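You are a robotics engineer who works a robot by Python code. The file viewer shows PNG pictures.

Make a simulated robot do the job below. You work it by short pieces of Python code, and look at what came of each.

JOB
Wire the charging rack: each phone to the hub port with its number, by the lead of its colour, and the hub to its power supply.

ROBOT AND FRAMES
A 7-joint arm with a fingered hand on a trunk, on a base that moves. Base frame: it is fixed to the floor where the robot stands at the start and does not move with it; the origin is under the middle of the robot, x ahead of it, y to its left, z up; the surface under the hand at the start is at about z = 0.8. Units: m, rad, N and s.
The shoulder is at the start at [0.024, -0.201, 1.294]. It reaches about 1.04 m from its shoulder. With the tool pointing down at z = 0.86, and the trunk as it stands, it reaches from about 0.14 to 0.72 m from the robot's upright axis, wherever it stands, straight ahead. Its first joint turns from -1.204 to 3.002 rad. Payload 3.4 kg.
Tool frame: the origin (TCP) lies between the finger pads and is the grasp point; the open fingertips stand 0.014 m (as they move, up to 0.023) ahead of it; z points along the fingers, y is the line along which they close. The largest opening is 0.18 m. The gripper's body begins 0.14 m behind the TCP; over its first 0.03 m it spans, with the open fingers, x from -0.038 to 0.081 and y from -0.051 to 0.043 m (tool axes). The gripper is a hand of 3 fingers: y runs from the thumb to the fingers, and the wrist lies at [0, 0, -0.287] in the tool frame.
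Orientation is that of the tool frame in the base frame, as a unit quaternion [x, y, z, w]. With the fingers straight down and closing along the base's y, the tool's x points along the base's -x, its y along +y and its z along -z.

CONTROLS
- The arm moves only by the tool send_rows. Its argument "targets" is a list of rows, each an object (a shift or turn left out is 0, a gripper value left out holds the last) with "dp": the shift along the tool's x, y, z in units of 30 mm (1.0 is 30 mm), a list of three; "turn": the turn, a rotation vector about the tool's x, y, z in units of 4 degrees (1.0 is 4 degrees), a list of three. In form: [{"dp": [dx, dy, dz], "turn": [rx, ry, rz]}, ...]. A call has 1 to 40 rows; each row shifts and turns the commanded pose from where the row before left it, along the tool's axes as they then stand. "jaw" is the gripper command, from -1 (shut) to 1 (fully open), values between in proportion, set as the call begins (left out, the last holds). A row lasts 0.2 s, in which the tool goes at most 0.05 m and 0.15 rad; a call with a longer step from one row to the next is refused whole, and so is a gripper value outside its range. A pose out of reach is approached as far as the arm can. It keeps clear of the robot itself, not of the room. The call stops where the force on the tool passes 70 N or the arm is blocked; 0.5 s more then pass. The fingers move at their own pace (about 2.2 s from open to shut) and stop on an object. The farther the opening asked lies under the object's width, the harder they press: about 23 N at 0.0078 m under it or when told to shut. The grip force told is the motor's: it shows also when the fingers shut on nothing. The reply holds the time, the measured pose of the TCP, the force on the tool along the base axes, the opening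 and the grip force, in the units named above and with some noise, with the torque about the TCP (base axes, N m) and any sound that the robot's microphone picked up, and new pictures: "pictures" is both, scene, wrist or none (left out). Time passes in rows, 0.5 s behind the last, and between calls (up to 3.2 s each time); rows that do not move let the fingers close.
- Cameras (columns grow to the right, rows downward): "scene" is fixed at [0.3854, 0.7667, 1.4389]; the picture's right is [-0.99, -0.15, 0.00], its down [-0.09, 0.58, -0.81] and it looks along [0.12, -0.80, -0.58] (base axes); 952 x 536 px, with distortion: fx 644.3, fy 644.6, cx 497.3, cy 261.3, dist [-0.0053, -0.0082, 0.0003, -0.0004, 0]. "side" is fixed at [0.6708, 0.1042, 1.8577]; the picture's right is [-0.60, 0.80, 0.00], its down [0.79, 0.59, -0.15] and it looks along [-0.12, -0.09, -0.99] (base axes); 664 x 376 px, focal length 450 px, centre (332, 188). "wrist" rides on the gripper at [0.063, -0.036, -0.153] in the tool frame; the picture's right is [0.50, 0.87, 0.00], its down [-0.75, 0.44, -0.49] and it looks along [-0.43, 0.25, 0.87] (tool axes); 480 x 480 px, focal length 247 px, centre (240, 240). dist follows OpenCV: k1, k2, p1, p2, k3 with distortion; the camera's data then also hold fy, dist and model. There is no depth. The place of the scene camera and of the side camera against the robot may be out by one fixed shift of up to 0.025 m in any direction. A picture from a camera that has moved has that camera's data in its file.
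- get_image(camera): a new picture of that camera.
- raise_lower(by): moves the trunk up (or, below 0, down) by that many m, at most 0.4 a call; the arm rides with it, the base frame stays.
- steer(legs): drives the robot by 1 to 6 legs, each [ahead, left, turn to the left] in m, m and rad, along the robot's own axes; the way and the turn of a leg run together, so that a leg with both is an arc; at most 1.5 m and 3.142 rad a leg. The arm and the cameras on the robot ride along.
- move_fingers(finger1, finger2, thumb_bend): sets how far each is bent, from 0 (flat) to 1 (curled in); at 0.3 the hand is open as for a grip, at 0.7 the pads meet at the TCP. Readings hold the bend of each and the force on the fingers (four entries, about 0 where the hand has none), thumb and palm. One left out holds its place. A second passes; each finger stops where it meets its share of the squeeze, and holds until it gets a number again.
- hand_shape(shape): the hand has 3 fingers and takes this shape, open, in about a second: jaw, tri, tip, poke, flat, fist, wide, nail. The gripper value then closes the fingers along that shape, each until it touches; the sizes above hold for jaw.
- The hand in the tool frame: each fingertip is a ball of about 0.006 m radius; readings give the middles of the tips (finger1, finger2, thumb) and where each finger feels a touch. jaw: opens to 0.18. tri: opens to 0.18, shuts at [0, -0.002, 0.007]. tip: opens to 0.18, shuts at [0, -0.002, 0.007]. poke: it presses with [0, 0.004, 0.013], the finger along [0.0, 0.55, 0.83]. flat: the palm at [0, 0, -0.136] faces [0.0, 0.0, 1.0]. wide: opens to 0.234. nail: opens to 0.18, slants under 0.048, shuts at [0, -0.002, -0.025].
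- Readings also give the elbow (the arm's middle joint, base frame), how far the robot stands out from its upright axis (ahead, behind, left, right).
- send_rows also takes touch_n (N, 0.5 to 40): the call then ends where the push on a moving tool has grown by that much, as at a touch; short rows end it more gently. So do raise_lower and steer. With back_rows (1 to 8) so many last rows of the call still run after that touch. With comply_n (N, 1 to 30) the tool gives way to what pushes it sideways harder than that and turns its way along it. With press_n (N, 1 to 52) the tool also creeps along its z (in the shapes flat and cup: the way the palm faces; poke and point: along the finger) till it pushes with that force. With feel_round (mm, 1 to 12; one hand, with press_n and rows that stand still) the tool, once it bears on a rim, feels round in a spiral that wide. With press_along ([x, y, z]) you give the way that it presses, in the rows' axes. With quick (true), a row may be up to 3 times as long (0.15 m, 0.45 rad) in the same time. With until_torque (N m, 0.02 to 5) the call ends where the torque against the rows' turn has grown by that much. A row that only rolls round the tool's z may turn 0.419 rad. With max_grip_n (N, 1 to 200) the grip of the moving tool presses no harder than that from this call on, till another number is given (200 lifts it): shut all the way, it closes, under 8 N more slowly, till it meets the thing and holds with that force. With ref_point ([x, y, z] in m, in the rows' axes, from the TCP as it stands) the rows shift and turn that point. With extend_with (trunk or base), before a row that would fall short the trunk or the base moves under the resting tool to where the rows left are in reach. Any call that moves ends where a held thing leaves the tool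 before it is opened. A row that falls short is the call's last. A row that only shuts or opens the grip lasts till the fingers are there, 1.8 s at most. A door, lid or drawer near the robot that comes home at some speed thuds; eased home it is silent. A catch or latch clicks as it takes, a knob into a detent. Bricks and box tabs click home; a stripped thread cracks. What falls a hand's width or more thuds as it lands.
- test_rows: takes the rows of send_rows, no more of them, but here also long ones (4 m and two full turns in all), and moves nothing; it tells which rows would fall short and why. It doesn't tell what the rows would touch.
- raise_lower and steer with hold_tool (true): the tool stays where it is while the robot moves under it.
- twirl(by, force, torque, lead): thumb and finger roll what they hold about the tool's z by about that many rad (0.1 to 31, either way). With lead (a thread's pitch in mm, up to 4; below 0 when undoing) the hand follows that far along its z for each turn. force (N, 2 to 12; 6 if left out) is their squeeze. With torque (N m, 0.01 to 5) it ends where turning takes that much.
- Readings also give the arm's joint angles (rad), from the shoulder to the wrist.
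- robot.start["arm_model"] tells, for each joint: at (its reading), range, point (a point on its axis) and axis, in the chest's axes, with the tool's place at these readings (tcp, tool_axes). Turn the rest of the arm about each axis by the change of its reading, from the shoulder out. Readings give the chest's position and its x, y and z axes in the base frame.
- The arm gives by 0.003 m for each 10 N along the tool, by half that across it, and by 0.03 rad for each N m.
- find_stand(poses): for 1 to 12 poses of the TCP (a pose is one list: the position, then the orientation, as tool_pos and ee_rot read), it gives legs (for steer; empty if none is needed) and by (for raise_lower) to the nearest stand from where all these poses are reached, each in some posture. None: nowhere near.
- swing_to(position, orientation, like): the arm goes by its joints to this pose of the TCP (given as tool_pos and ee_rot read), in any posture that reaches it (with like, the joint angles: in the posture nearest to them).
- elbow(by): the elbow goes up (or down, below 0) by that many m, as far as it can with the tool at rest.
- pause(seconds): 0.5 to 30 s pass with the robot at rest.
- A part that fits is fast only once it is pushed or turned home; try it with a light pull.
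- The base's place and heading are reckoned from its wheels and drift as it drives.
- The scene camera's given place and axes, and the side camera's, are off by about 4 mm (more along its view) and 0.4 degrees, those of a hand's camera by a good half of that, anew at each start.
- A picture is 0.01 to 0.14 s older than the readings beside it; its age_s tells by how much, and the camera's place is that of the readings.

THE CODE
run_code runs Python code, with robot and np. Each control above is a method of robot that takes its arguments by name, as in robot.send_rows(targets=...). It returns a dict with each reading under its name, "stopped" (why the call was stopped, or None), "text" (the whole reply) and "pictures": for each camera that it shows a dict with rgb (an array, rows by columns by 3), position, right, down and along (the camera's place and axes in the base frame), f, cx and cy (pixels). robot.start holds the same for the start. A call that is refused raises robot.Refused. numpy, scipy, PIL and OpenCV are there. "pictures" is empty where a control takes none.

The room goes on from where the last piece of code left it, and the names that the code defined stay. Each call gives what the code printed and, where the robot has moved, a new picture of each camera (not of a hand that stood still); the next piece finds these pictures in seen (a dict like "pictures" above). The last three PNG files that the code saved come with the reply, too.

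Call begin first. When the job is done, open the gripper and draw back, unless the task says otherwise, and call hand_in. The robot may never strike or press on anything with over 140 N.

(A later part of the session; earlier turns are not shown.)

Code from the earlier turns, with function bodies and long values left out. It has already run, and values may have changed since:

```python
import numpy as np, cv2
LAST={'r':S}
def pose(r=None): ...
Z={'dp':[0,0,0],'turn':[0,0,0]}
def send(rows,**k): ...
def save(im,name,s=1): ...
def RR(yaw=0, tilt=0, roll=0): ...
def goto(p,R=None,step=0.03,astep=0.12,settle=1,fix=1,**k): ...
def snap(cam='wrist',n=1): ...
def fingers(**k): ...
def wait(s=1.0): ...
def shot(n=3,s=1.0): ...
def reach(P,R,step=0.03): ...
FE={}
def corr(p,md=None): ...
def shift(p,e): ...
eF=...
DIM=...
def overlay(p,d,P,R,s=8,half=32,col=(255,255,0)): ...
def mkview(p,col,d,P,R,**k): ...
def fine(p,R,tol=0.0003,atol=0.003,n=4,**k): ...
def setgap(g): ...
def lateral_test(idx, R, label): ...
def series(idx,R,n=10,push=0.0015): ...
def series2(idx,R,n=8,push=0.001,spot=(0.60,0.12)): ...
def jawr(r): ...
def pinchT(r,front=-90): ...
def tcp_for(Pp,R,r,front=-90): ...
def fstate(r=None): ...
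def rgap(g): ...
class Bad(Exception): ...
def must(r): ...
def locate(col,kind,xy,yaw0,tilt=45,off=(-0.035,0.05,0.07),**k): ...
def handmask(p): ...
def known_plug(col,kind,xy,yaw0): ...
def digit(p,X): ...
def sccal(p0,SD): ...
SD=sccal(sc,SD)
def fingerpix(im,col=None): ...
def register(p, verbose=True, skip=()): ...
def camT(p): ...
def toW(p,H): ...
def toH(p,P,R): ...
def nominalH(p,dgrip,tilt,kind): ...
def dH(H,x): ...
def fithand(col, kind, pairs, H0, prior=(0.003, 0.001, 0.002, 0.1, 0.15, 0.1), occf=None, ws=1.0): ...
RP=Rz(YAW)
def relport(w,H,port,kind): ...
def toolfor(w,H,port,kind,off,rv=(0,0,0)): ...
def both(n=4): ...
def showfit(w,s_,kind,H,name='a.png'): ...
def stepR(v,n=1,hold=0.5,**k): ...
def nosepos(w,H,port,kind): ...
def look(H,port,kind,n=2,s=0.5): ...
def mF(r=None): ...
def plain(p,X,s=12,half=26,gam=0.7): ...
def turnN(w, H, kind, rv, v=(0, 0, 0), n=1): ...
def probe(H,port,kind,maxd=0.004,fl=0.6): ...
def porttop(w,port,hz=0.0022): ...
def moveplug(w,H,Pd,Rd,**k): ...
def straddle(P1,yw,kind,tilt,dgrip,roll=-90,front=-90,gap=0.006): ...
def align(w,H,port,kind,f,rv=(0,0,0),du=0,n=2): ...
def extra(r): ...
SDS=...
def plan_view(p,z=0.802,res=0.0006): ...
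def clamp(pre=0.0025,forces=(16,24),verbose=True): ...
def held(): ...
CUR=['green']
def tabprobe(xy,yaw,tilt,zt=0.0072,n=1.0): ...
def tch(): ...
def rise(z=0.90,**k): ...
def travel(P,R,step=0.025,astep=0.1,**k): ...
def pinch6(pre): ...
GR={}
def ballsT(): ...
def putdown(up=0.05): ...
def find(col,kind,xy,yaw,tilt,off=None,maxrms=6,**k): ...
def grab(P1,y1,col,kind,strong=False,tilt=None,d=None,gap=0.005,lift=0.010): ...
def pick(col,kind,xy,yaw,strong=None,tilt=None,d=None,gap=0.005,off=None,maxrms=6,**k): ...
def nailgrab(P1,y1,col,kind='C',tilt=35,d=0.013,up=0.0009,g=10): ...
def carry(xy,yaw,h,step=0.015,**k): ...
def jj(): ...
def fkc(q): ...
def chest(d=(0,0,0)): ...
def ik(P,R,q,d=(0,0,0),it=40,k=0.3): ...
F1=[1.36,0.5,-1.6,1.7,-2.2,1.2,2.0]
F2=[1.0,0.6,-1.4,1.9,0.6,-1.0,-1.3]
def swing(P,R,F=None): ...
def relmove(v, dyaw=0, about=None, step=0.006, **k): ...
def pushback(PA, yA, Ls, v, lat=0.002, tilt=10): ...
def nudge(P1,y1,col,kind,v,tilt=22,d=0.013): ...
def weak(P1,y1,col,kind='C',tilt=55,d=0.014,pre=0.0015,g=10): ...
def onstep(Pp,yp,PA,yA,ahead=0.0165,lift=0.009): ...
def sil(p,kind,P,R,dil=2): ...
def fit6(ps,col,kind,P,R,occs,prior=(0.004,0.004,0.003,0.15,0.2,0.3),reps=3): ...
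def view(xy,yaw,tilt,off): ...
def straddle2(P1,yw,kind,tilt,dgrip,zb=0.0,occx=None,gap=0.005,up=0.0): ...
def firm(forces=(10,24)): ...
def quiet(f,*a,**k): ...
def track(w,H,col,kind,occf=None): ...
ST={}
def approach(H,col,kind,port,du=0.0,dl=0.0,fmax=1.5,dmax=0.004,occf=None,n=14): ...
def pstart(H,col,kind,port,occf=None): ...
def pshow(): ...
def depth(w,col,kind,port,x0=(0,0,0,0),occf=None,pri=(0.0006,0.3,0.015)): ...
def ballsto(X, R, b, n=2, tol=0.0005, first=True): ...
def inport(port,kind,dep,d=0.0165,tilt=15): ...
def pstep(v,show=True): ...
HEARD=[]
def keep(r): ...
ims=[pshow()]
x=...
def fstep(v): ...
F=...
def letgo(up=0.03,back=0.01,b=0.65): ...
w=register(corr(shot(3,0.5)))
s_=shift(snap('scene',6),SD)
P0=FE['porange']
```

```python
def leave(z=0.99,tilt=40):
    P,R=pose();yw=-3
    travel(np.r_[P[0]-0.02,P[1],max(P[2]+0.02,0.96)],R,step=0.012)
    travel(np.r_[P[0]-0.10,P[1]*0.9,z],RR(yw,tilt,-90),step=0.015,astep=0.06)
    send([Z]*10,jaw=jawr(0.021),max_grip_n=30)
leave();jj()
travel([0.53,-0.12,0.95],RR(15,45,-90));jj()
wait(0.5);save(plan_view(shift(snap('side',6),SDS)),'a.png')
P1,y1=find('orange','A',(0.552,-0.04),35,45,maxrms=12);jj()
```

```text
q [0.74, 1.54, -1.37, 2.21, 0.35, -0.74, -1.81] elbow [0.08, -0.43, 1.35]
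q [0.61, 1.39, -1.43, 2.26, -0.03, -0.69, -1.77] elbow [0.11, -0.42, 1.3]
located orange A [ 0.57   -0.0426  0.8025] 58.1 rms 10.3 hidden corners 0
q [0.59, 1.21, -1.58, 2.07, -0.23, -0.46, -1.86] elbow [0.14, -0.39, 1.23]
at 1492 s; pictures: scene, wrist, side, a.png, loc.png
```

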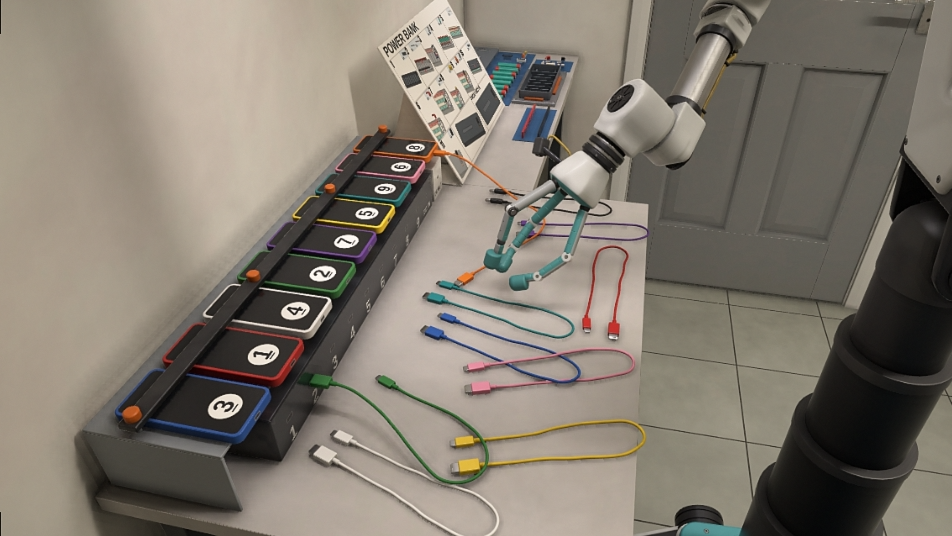

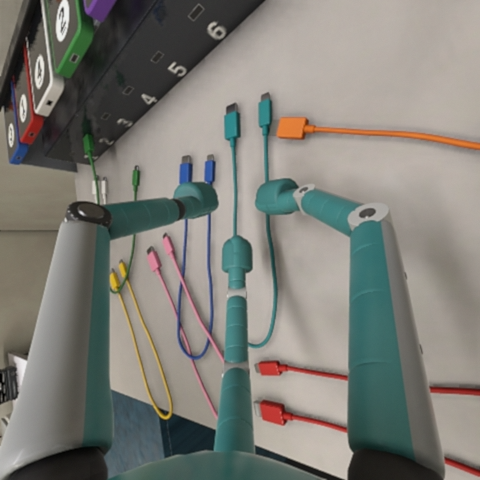

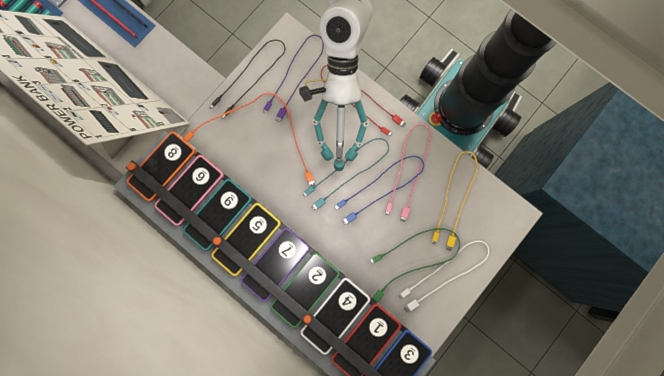

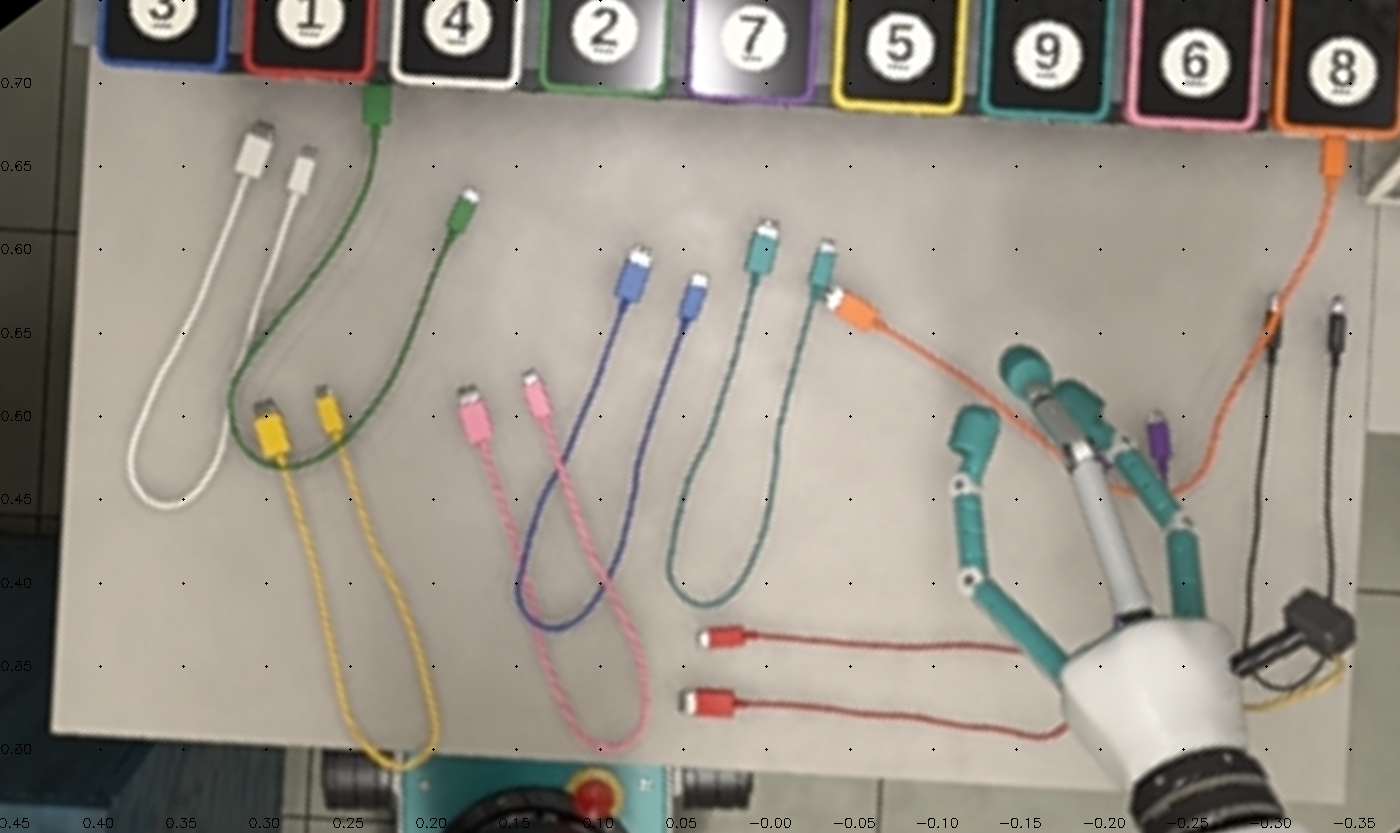

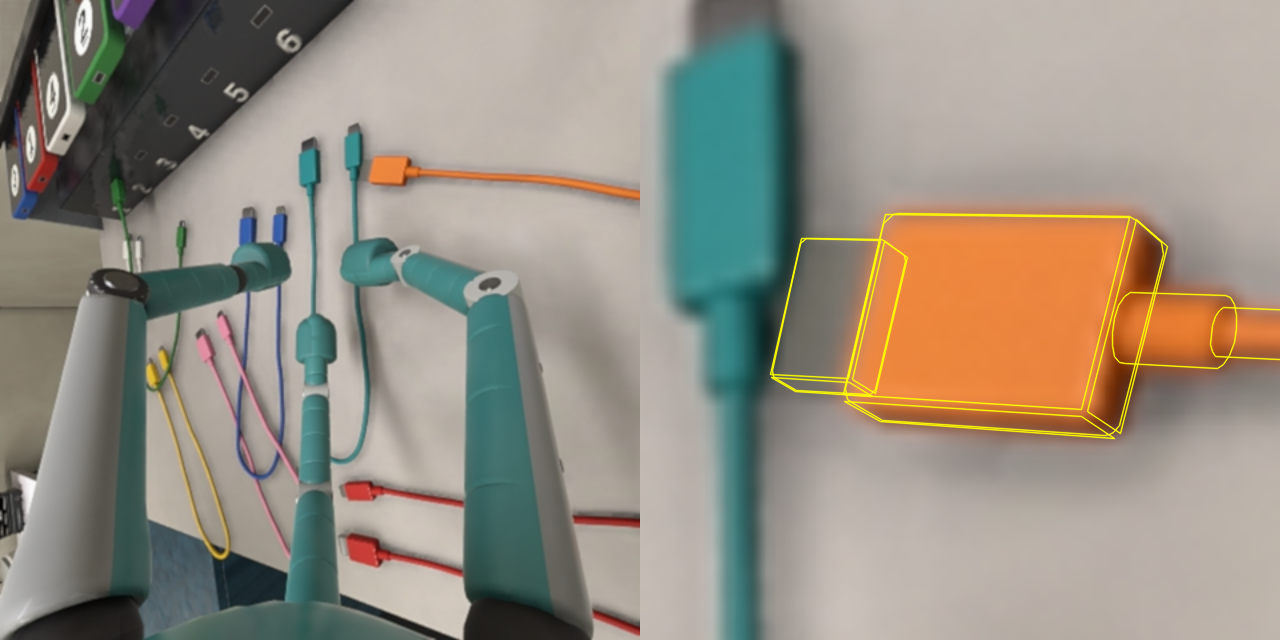

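```python
for t in (45,38):
  for dz in (0,-0.08):
    for F in (F2,[0.2,1.1,-1.2,2.0,0.3,-0.6,-2.4],F1):
        q,e,m,el=ik([0.563,-0.055,0.817],RR(58,t,-90),F,(0,0,dz));print(t,dz,np.round(q,2).tolist(),'%.3f m%.2f'%(e,m),el.round(2))
r=keep(robot.elbow(by=-0.08));print(r['stopped']);jj()
print(reach(np.array([0.54,-0.06,0.86]),RR(58,45,-90)))
```

```text
45 0 [0.76, 1.07, -1.56, 1.45, -0.69, 0.36, -1.6] 0.000 m0.16 [ 0.19 -0.37  1.22]
45 0 [0.88, 1.08, -1.75, 1.48, -0.47, 0.3, -1.75] 0.000 m0.10 [ 0.2  -0.37  1.24]
45 0 [1.57, 0.79, -2.57, 1.46, -2.52, -0.34, 0.78] 0.000 m0.00 [ 0.33 -0.31  1.35]
45 -0.08 [1.1, 1.18, -1.85, 1.63, -0.7, 0.34, -1.45] 0.000 m0.14 [ 0.2  -0.39  1.21]
45 -0.08 [1.02, 1.21, -1.64, 1.96, 1.47, -0.36, -3.0] 0.567 m0.00 [ 0.18 -0.39  1.21]
45 -0.08 [1.84, 0.86, -2.57, 1.69, -2.72, -0.25, 1.02] 0.125 m0.00 [ 0.31 -0.32  1.34]
38 0 [1.39, 0.99, -2.34, 1.79, 1.0, -0.06, -2.97] 0.000 m-0.14 [ 0.27 -0.36  1.31]
38 0 [1.39, 0.99, -2.34, 1.79, 1.0, -0.06, -2.97] 0.000 m-0.14 [ 0.27 -0.36  1.31]
38 0 [1.67, 0.71, -2.57, 1.53, -2.63, -0.22, 0.98] 0.115 m0.00 [ 0.35 -0.28  1.38]
38 -0.08 [1.61, 1.09, -2.36, 1.98, 1.27, -0.22, -3.0] 0.206 m0.00 [ 0.24 -0.38  1.27]
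38 -0.08 [1.57, 1.11, -2.31, 1.98, 1.28, -0.25, -3.0] 0.231 m0.00 [ 0.24 -0.38  1.27]
38 -0.08 [0.78, 1.14, -1.27, 1.59, -1.36, 0.64, -0.9] 0.000 m0.44 [ 0.18 -0.38  1.17]
None
q [-0.04, 1.03, -0.8, 2.15, 0.19, -0.59, -2.54] elbow [0.06, -0.36, 1.16]
(True, 'every row is in reach')
at 1494 s; pictures: scene, wrist, side
```

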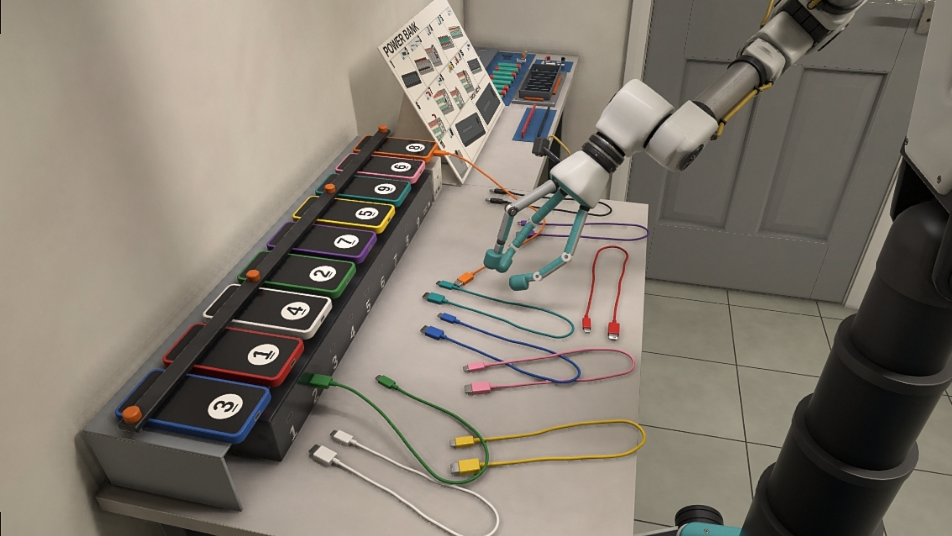

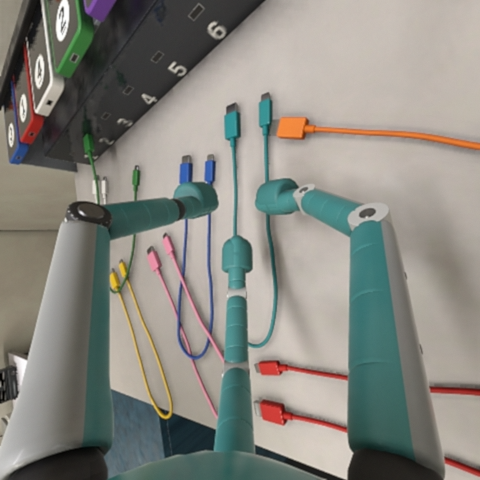

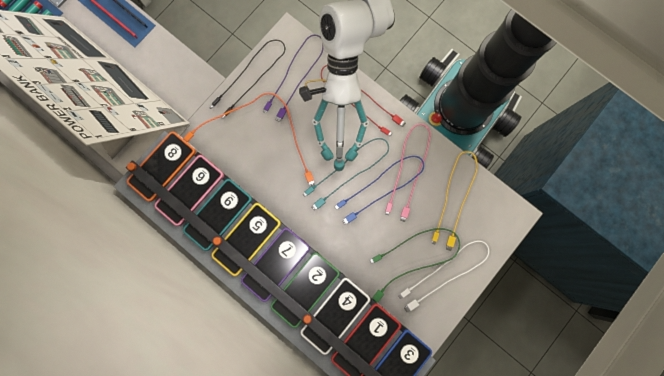

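```python
keep(robot.elbow(by=0.07));jj()
P1,y1=find('orange','A',(0.564,-0.0525),58,45,maxrms=12);jj()
CUR[0]='orange';straddle2(P1,y1,'A',45,0.018);jj()
print(reach(np.array([0.60,-0.13,0.87]),RR(-3,45,-90),0.01))
stepR([0,0,-0.0012],hold=0)
send([Z],max_grip_n=10);fingers(thumb_bend=0.55);fingers(finger1=0.8,finger2=0.8);fingers(thumb_bend=0.53);fstate();tch()
for g in (24,40):
    send([Z],max_grip_n=g);fingers(finger1=0.85,finger2=0.85);fstate();wait(1.0);fstate();fingers(thumb_bend=0.5);fstate();tch()
```

```text
q [0.44, 1.19, -1.4, 2.09, -0.14, -0.48, -2.0] elbow [0.12, -0.39, 1.22]
located orange A [ 0.569  -0.0434  0.8025] 58.9 rms 9.8 hidden corners 0
q [1.24, 1.24, -2.21, 1.93, 0.34, 0.02, -2.52] elbow [0.18, -0.4, 1.31]
recheck [0.8 3.1 0. ] 1.3 14.2
down True [0.8088 0.808  0.8266]
q [1.23, 1.06, -2.22, 1.67, 0.38, 0.15, -2.48] elbow [0.24, -0.37, 1.28]
(True, 'every row is in reach')
tips [[13.3, 5.5, 6.2], [-12.9, 5.9, 5.7], [-0.1, -44.2, 7.1]] f 3.0 3.0 0.0 g 3.1 w 0.0366 F [-0.05, 0.4, 0.04] z 0.8174
   touch [[7.9, 5.7, 6.2], [-8.1, 6.0, 6.0]] below centre [0.2 0.3] tip z [0.809  0.8091]
tips [[12.0, 2.3, 5.3], [-12.0, 2.5, 5.8], [-0.1, -44.2, 7.1]] f 8.6 8.6 0.1 g 8.7 w 0.0327 F [-0.34, -0.29, 0.2] z 0.8173
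tips [[12.0, 2.3, 5.3], [-12.0, 2.5, 5.8], [-0.1, -44.2, 7.1]] f 8.5 8.6 0.0 g 8.3 w 0.0327 F [0.31, 0.08, -0.01] z 0.8173
tips [[12.0, 2.3, 5.3], [-12.0, 2.5, 5.8], [0.8, -50.7, 7.3]] f 8.5 8.5 0.0 g 8.7 w 0.039 F [-0.08, -0.02, 0.11] z 0.8173
   touch [[7.9, 2.0, 4.9], [-8.0, 2.1, 5.7]] below centre [-0.5 -0.4] tip z [0.8119 0.8114]
tips [[12.9, -0.3, 5.0], [-12.7, 0.2, 4.5], [0.8, -50.7, 7.3]] f 9.8 9.7 0.0 g 9.9 w 0.0368 F [0.07, -0.04, -0.07] z 0.8173
tips [[12.9, -0.3, 5.0], [-12.7, 0.2, 4.5], [0.8, -50.7, 7.3]] f 9.8 9.7 0.1 g 9.8 w 0.0368 F [-0.01, -0.13, 0.05] z 0.8173
tips [[12.9, -0.3, 5.0], [-12.7, 0.2, 4.5], [0.8, -50.7, 7.3]] f 9.7 9.6 0.0 g 10.2 w 0.0368 F [0.0, -0.23, -0.04] z 0.8173
   touch [[8.0, -0.8, 5.7], [-8.1, 0.2, 5.3]] below centre [0.1 0.6] tip z [0.814 0.814]
at 1519 s; pictures: scene, wrist, side, loc.png
```

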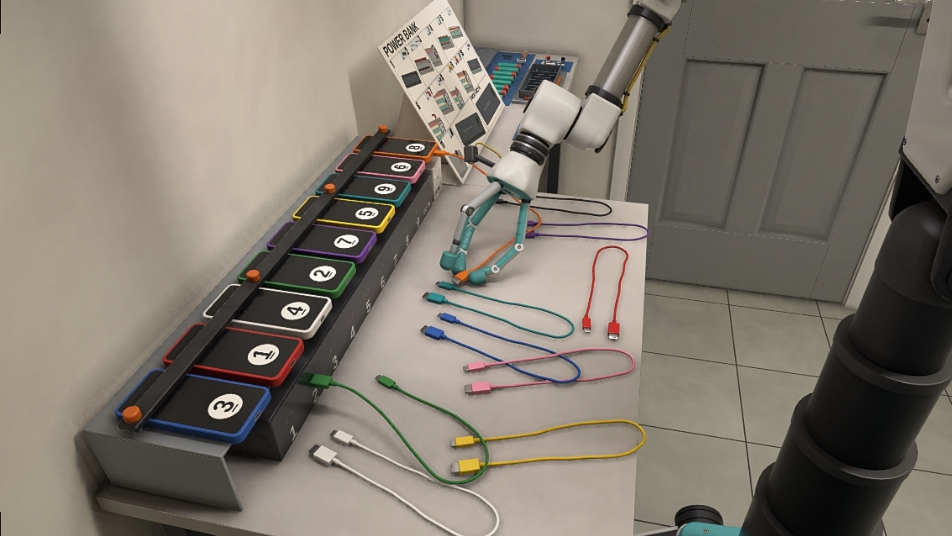

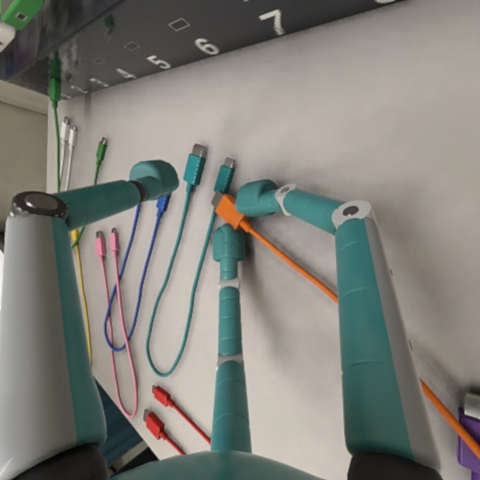

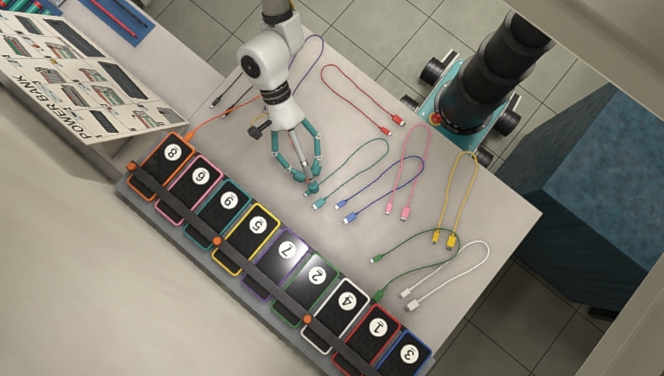

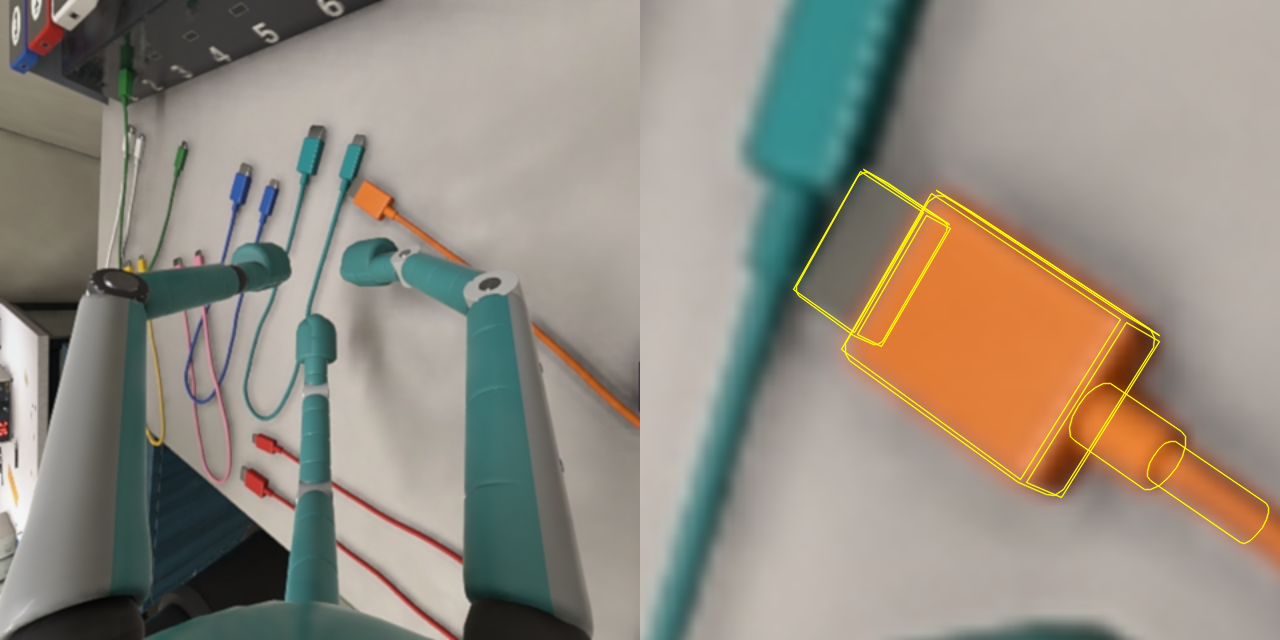

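```python
send([Z],max_grip_n=60);fingers(finger1=0.95,finger2=0.95);fstate();fingers(thumb_bend=0.5);fstate();tch()
GR.update(col='orange',kind='A',tilt=45,d=0.016,strong=True)
w=corr(shot(3,0.5));s_=shift(snap('scene',5),SD)
H=fithand('orange','A',[(w,s_)],nominalH(w,0.016,45,'A'));showfit(w,s_,'A',H)
```

```text
tips [[12.9, -0.3, 5.0], [-11.7, -1.0, 5.5], [0.8, -50.7, 7.3]] f 9.6 9.6 0.0 g 10.0 w 0.0364 F [-0.31, -0.04, -0.18] z 0.8173
tips [[12.9, -0.3, 5.0], [-11.7, -1.0, 5.5], [0.8, -50.7, 7.3]] f 9.6 9.5 0.0 g 9.9 w 0.0364 F [0.19, -0.07, 0.09] z 0.8173
   touch [[8.0, -1.1, 4.9], [-8.0, -1.0, 5.5]] below centre [-0.6 -0. ] tip z [0.814  0.8141]
in hand: d(f,l,u) mm [2.9 1.6 0.7] roll,pitch,yaw [-2.8 -1.5  0.3] +- [0.16 0.14 0.23] [1.5 0.7 0.4] rms 10.3
at 1524 s; pictures: scene, wrist, side, a.png
```

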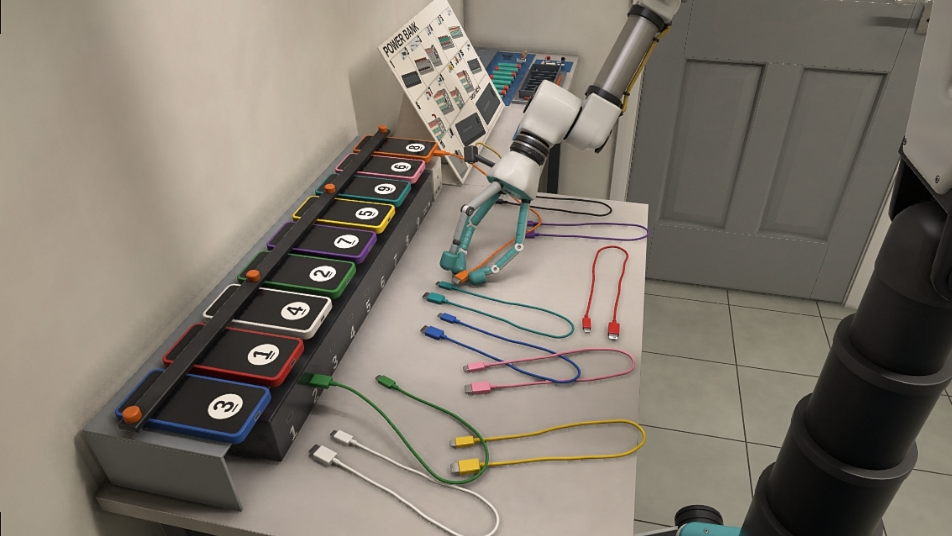

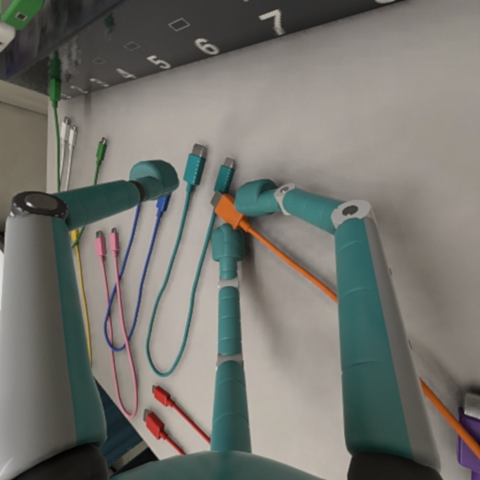

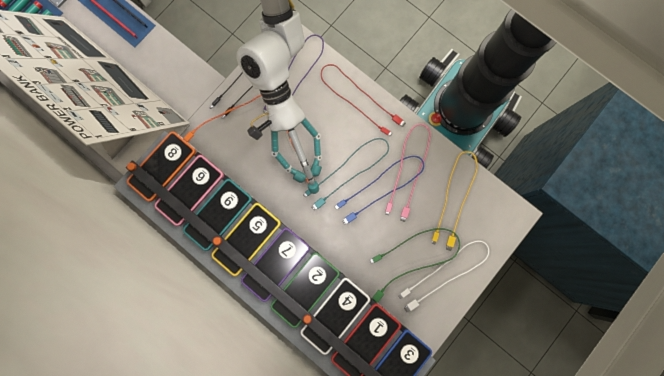

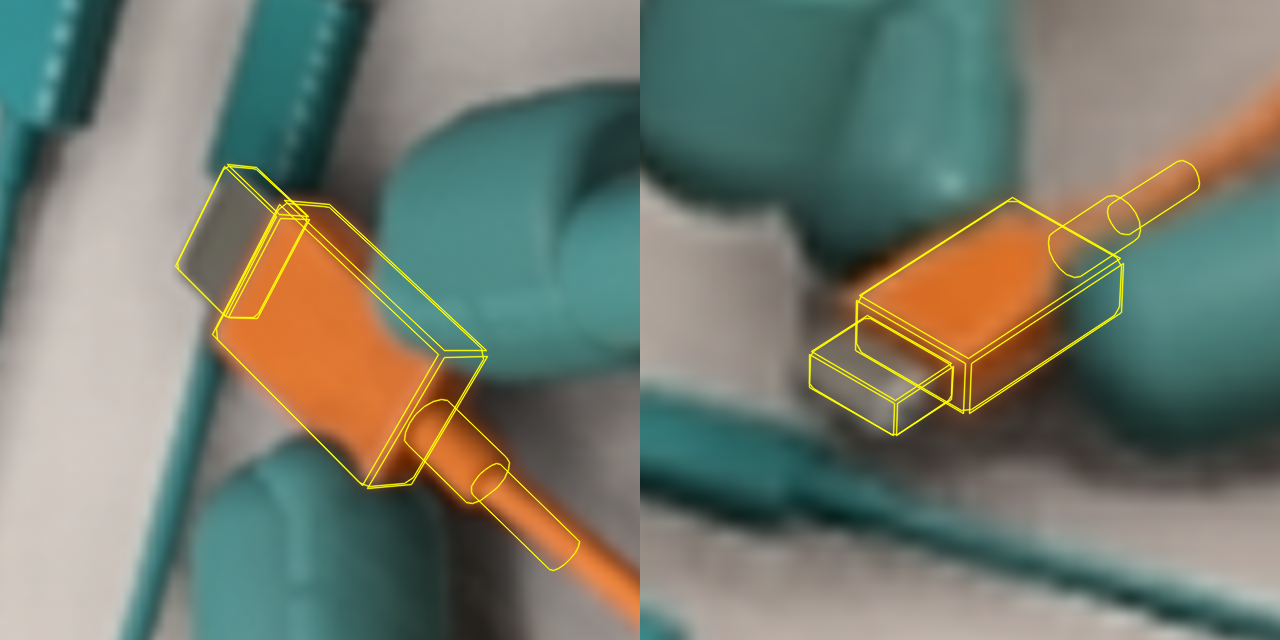

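```python
BIAS=np.array([-0.0016,-0.001,-0.001])
carry((0.562,-0.06),55,0.04);jj();carry((0.57,-0.09),35,0.10);jj();carry((0.60,-0.12),10,0.19);jj();carry((0.615,-0.13),-3,0.20);jj()
for i in range(3): fingers(thumb_bend=0.0)
carry((0.615,-0.128),-3,0.10)
def prealign(H,col,kind,port,occf=None,f0=-0.04):
    w=corr(shot(1,0.5));travel(*toolfor(w,H,port,kind,[f0,0,0.002]),step=0.01,astep=0.05);held();jj()
    w,s_=both();H=fithand(col,kind,[(w,s_)],H,prior=(0.002,0.001,0.002,0.1,0.1,0.1),occf=occf);relport(w,H,port,kind)
    w=align(w,H,port,kind,-0.012)
    w,s_=both();H=fithand(col,kind,[(w,s_)],H,prior=(0.002,0.001,0.002,0.1,0.1,0.1),occf=occf);relport(w,H,port,kind);showfit(w,s_,kind,H,'b.png')
    return H,w
H,w=prealign(H,'orange','A','h8')
```

```text
at [ 0.562 -0.06 ] 55 0.04 F [0.6, 0.6, -0.3] ff [9.6, 9.6]
q [1.27, 1.14, -2.22, 1.79, 0.35, 0.06, -2.42] elbow [0.21, -0.38, 1.3]
at [ 0.57 -0.09] 35 0.1 F [0.5, 0.1, -0.8] ff [9.6, 9.5]
q [0.92, 1.31, -1.73, 2.03, 0.18, -0.3, -2.14] elbow [0.14, -0.41, 1.29]
at [ 0.6  -0.12] 10 0.19 F [-0.2, -0.1, 0.0] ff [9.6, 9.6]
q [0.98, 1.32, -1.6, 2.26, 0.22, -0.84, -1.82] elbow [0.15, -0.41, 1.3]
at [ 0.615 -0.13 ] -3 0.2 F [1.1, 0.4, -0.8] ff [9.6, 9.5]
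q [0.98, 1.22, -1.56, 2.26, 0.23, -1.09, -1.66] elbow [0.18, -0.39, 1.28]
at [ 0.615 -0.128] -3 0.1 F [-0.6, -0.4, -0.4] ff [9.6, 9.6]
q [0.74, 1.06, -1.59, 1.89, -0.07, -0.85, -1.44] elbow [0.19, -0.36, 1.21]
reg ['h6', 'h7', 'h8', 'h9', 'ppurple', 'pyellow', 'Lyellow', 'pteal', 'Lteal'] shift mm [1.7 0.  1. ] res px 0.14
in hand: d(f,l,u) mm [0.8 0.8 0.1] roll,pitch,yaw [-0.1 -1.4  2.2] +- [0.23 0.21 0.28] [1.9 1.  0.6] rms 10.4
nose to h8 (f,l,u) mm [-38.07  -0.22   3.61] roll,pitch,yaw [-0.2 -1.7  2.2]
aligned [-12.26  -0.12  -0.38]
reg ['h6', 'h7', 'h8', 'h9', 'ppurple', 'pyellow', 'Lyellow', 'pteal'] shift mm [-0.7  0.1  0.3] res px 0.18
in hand: d(f,l,u) mm [0.1 0.2 0.3] roll,pitch,yaw [ 1.4 -0.6 -0.1] +- [0.19 0.21 0.31] [1.8 0.9 0.5] rms 9.6
nose to h8 (f,l,u) mm [-12.09  -0.03  -0.03] roll,pitch,yaw [ 1.4 -0.3  0.1]
at 1543 s; pictures: scene, wrist, side, b.png
```

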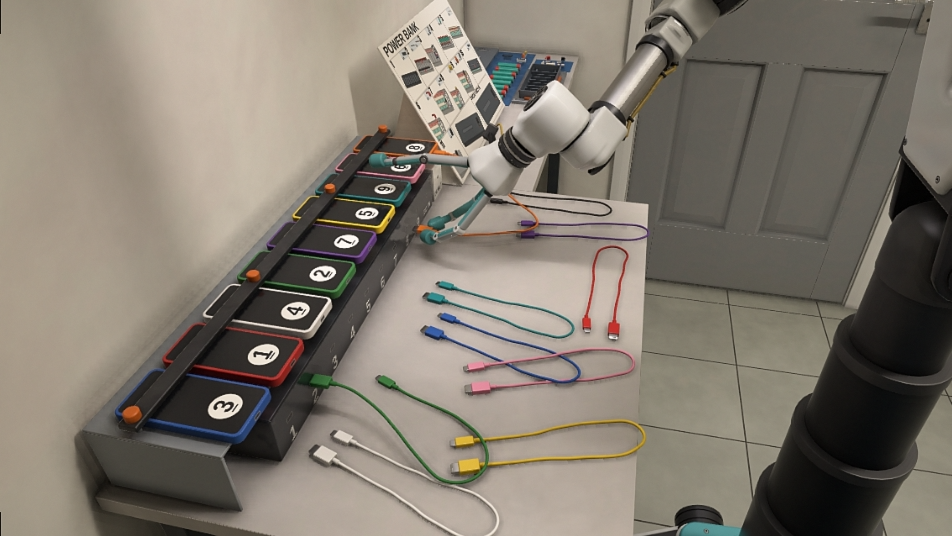

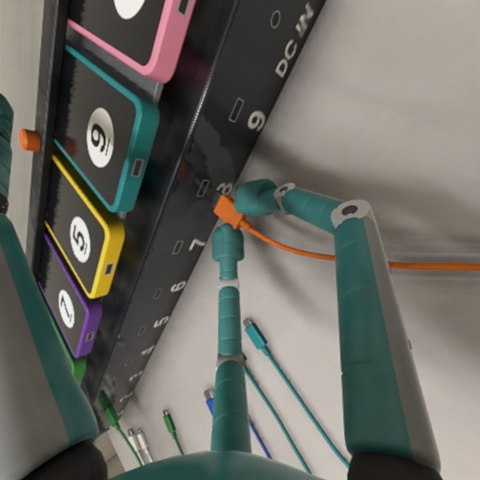

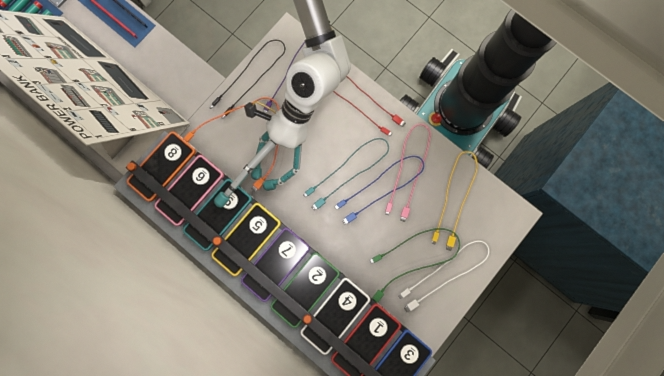

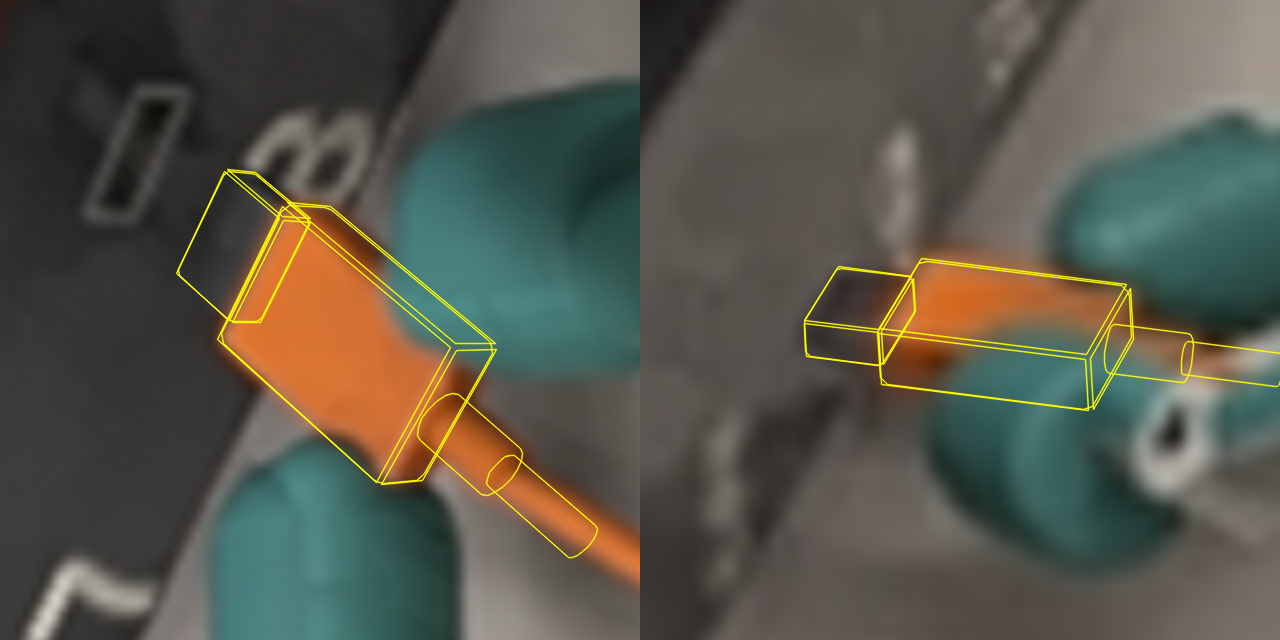

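```python
def enter(H,col,kind,port,du=0.0003,dl=0.0,occf=None,fmax=1.3,n=16,f1=-0.0035):
    w=align(ST['w'] if False else register(corr(shot(2,0.5)),False),H,port,kind,f1,du=du)
    pstart(H,col,kind,port,occf);ST.update(du=du,dl=dl,pri=(0.0006,0.06,0.06),n0=len(HEARD))
    w,o0=look(H,port,kind)
    for i in range(n):
        e=np.array([0,dl,du])-o0;big=np.abs(e[1:]).max()>0.0006 and -0.003<o0[0]<-0.0006 and i<n-6
        stepR([0.0001 if big else 0.001,np.clip(0.7*e[1],-0.001,0.001),np.clip(0.6*e[2],-0.001,0.001)],hold=0)
        w,o0=look(H,port,kind,s=0.7);F=mF()-ST['F0'];print('  ',(o0*1000).round(1),F.round(1))
        if F[0]<-fmax or o0[0]>0.004: break
    ST['x']=np.array([max(0,o0[0]+F[0]*0.0006),0,0,0]);o0,x,F=pstep([0,0,0]);save(pshow(),'a.png');return o0,x,F
def push(n=9,k=0.0003,fmax=10.0,step=0.002,maxhand=None):
    Ls=DIM[ST['kind']]['Ls'];o0,x,F=pstep([0,0,0],False);maxhand=maxhand or Ls+0.0085
    for i in range(n):
        Fn=min(8.0,-F[0]+step*900);e=np.array([0,ST['dl'],ST['du']+k*Fn])-o0
        o0,x,F=pstep([step,np.clip(0.7*e[1],-0.0012,0.0012),np.clip(0.7*e[2],-0.0012,0.0012)])
        if len(HEARD)>ST['n0'] or F[0]<-fmax or o0[0]>maxhand: break
    save(pshow(),'a.png');return o0,x,F
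o0,x,F=enter(H,'orange','A','h8')
```

```text
aligned [-3.21 -0.09  0.02]
   [-2.7  0.9  0.7] [ 0.  -0.3  0. ]
   [-2.7 -0.2  0.1] [ 0.  -0.4  0.2]
   [-1.3 -0.1  1.1] [-0.3 -0.1  0.1]
   [-1.5 -0.3  0.6] [-0.3 -0.2  0.2]
   [ 0.2 -0.9  0.5] [-0.8 -0.2  0.3]
   [1.1 0.3 0.3] [-2.2 -0.6  0.1]
hand [1.1 0.3 0.2] depth 0.6 side -0.1 pitch 0 yaw -1 rms 8 F [-2.4 -0.8  0.3] ff [9.9, 9.6]
at 1556 s; pictures: scene, wrist, side, a.png
```

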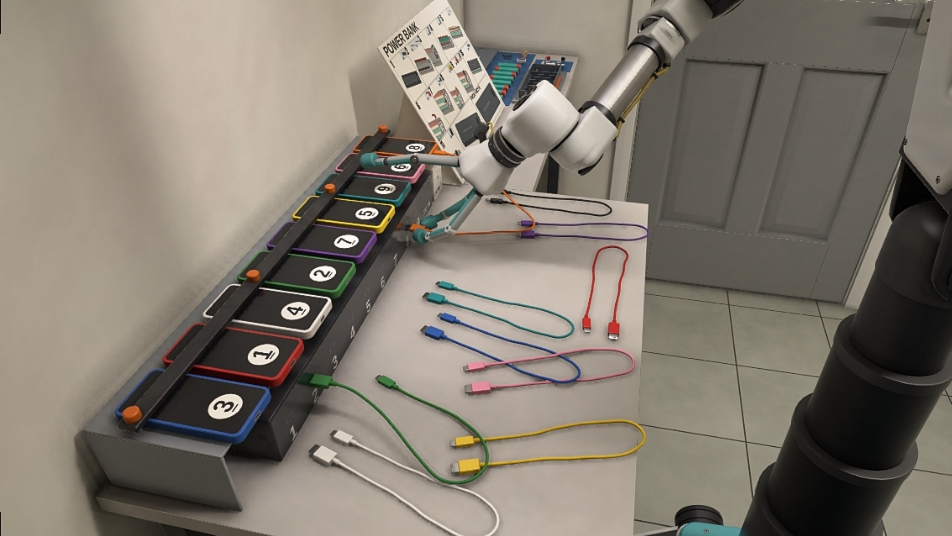

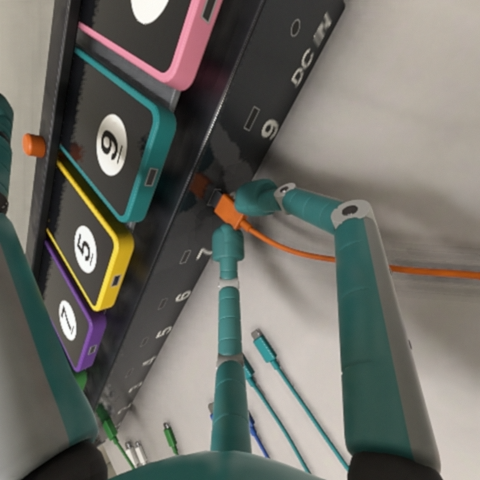

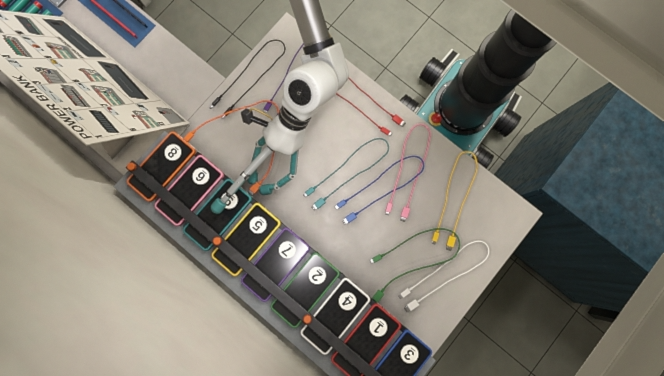

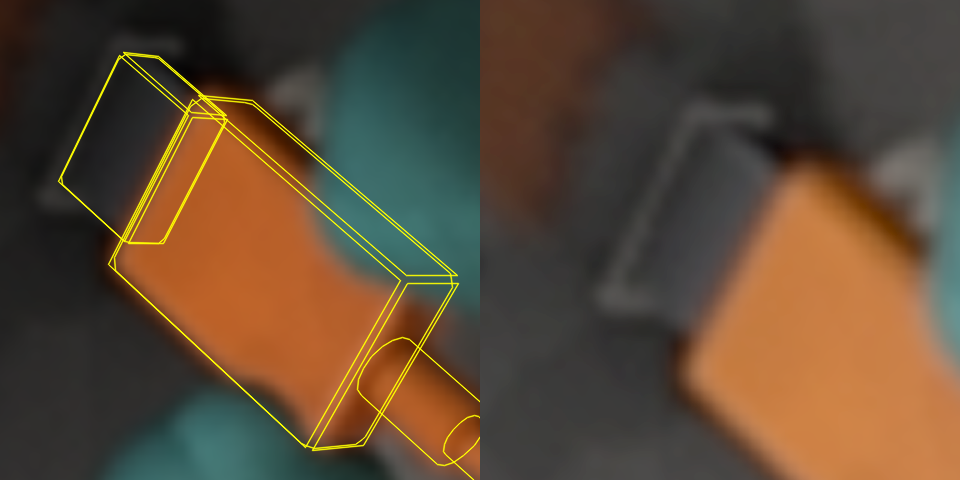

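```python
o0,x,F=push();fstate()
```

```text
hand [2.7 0.6 1.7] depth 2.0 side 0.3 pitch 1 yaw -1 rms 8 F [-3.3 -0.7  0.2] ff [10.1, 9.5]  
hand [3.2 0.3 1.4] depth 2.2 side 0.3 pitch 1 yaw -1 rms 8 F [-4.4 -0.1  0.4] ff [10.2, 10.0]  
hand [4.7 0.2 2.9] depth 3.5 side 0.5 pitch 1 yaw -1 rms 9 F [-6.  0.  1.] ff [10.8, 10.6]  
hand [ 5.6 -0.5  1.4] depth 3.4 side 0.3 pitch 1 yaw 1 rms 8 F [-7.6  0.   1.2] ff [10.5, 11.2]  
hand [ 6.7 -0.4  1.7] depth 4.0 side 0.6 pitch -0 yaw 2 rms 8 F [-8.7 -0.1  1.5] ff [10.8, 11.2]  
hand [ 8.  -0.2  1.9] depth 4.3 side 0.6 pitch -0 yaw 2 rms 8 F [-10.6  -0.5   1.6] ff [11.1, 11.2]  
tips [[11.9, -0.7, 4.8], [-11.3, 2.0, 4.8], [-0.6, -137.3, -15.2]] f 11.1 11.2 0.0 g 11.0 w 0.1248 F [-10.5, 0.36, 1.42] z 0.8472
at 1563 s; pictures: scene, wrist, side, a.png
```

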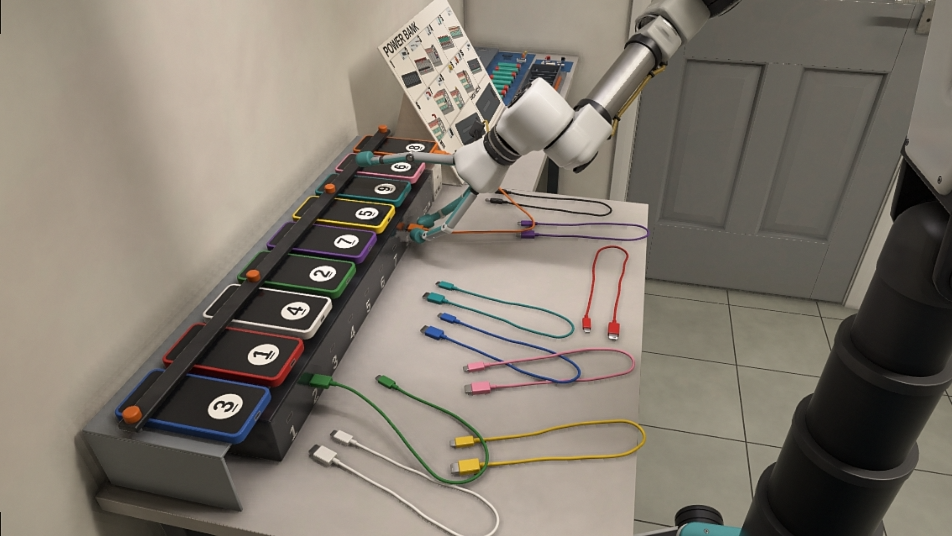

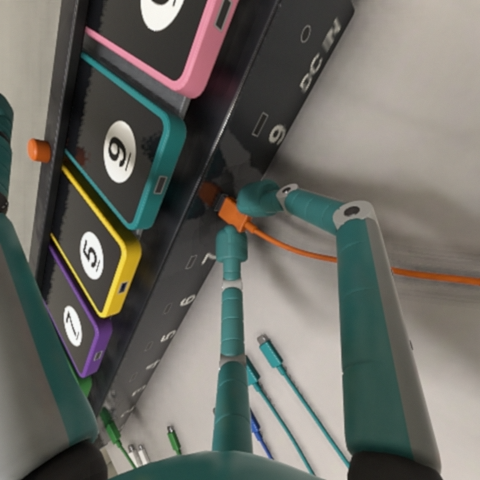

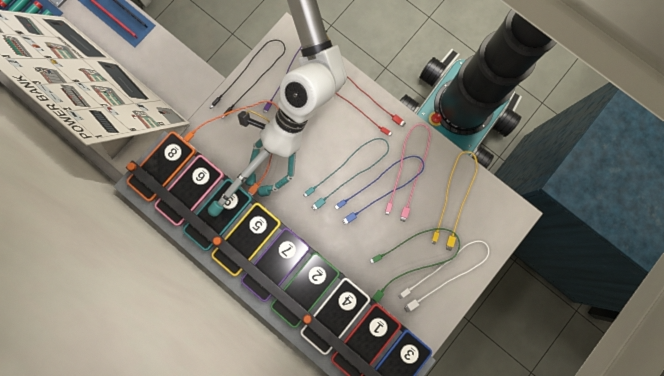

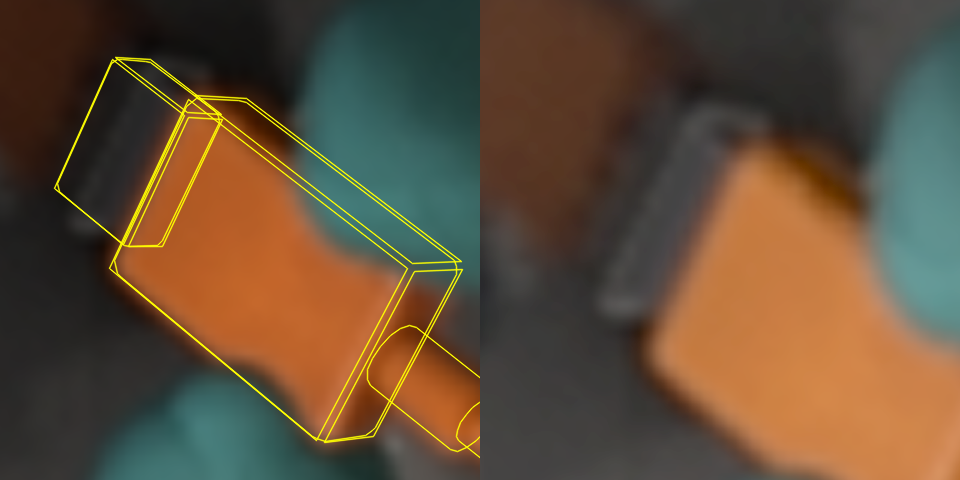

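```python
o0,x,F=push(n=3,fmax=13,step=0.0015,k=0.00025);fstate()
```

```text
hand [ 8.3 -0.1  2.2] depth 4.7 side 0.4 pitch -1 yaw 1 rms 8 F [-10.3  -0.4   1.4] ff [11.0, 11.2]  
hand [12.1  0.1  2.5] depth 6.8 side 0.5 pitch -0 yaw -1 rms 9 F [-7.2 -0.6  0.4] ff [9.6, 9.5]  
hand [12.3  0.1  2.6] depth 6.8 side 0.5 pitch -0 yaw -1 rms 9 F [-8.1 -0.5  1.1] ff [9.8, 9.7]  
tips [[11.3, -0.3, 4.4], [-11.0, 1.1, 4.4], [-0.6, -137.3, -15.2]] f 9.8 9.7 0.0 g 9.4 w 0.1243 F [-7.95, 0.18, 0.9] z 0.8471
at 1568 s; pictures: scene, wrist, side, a.png
```

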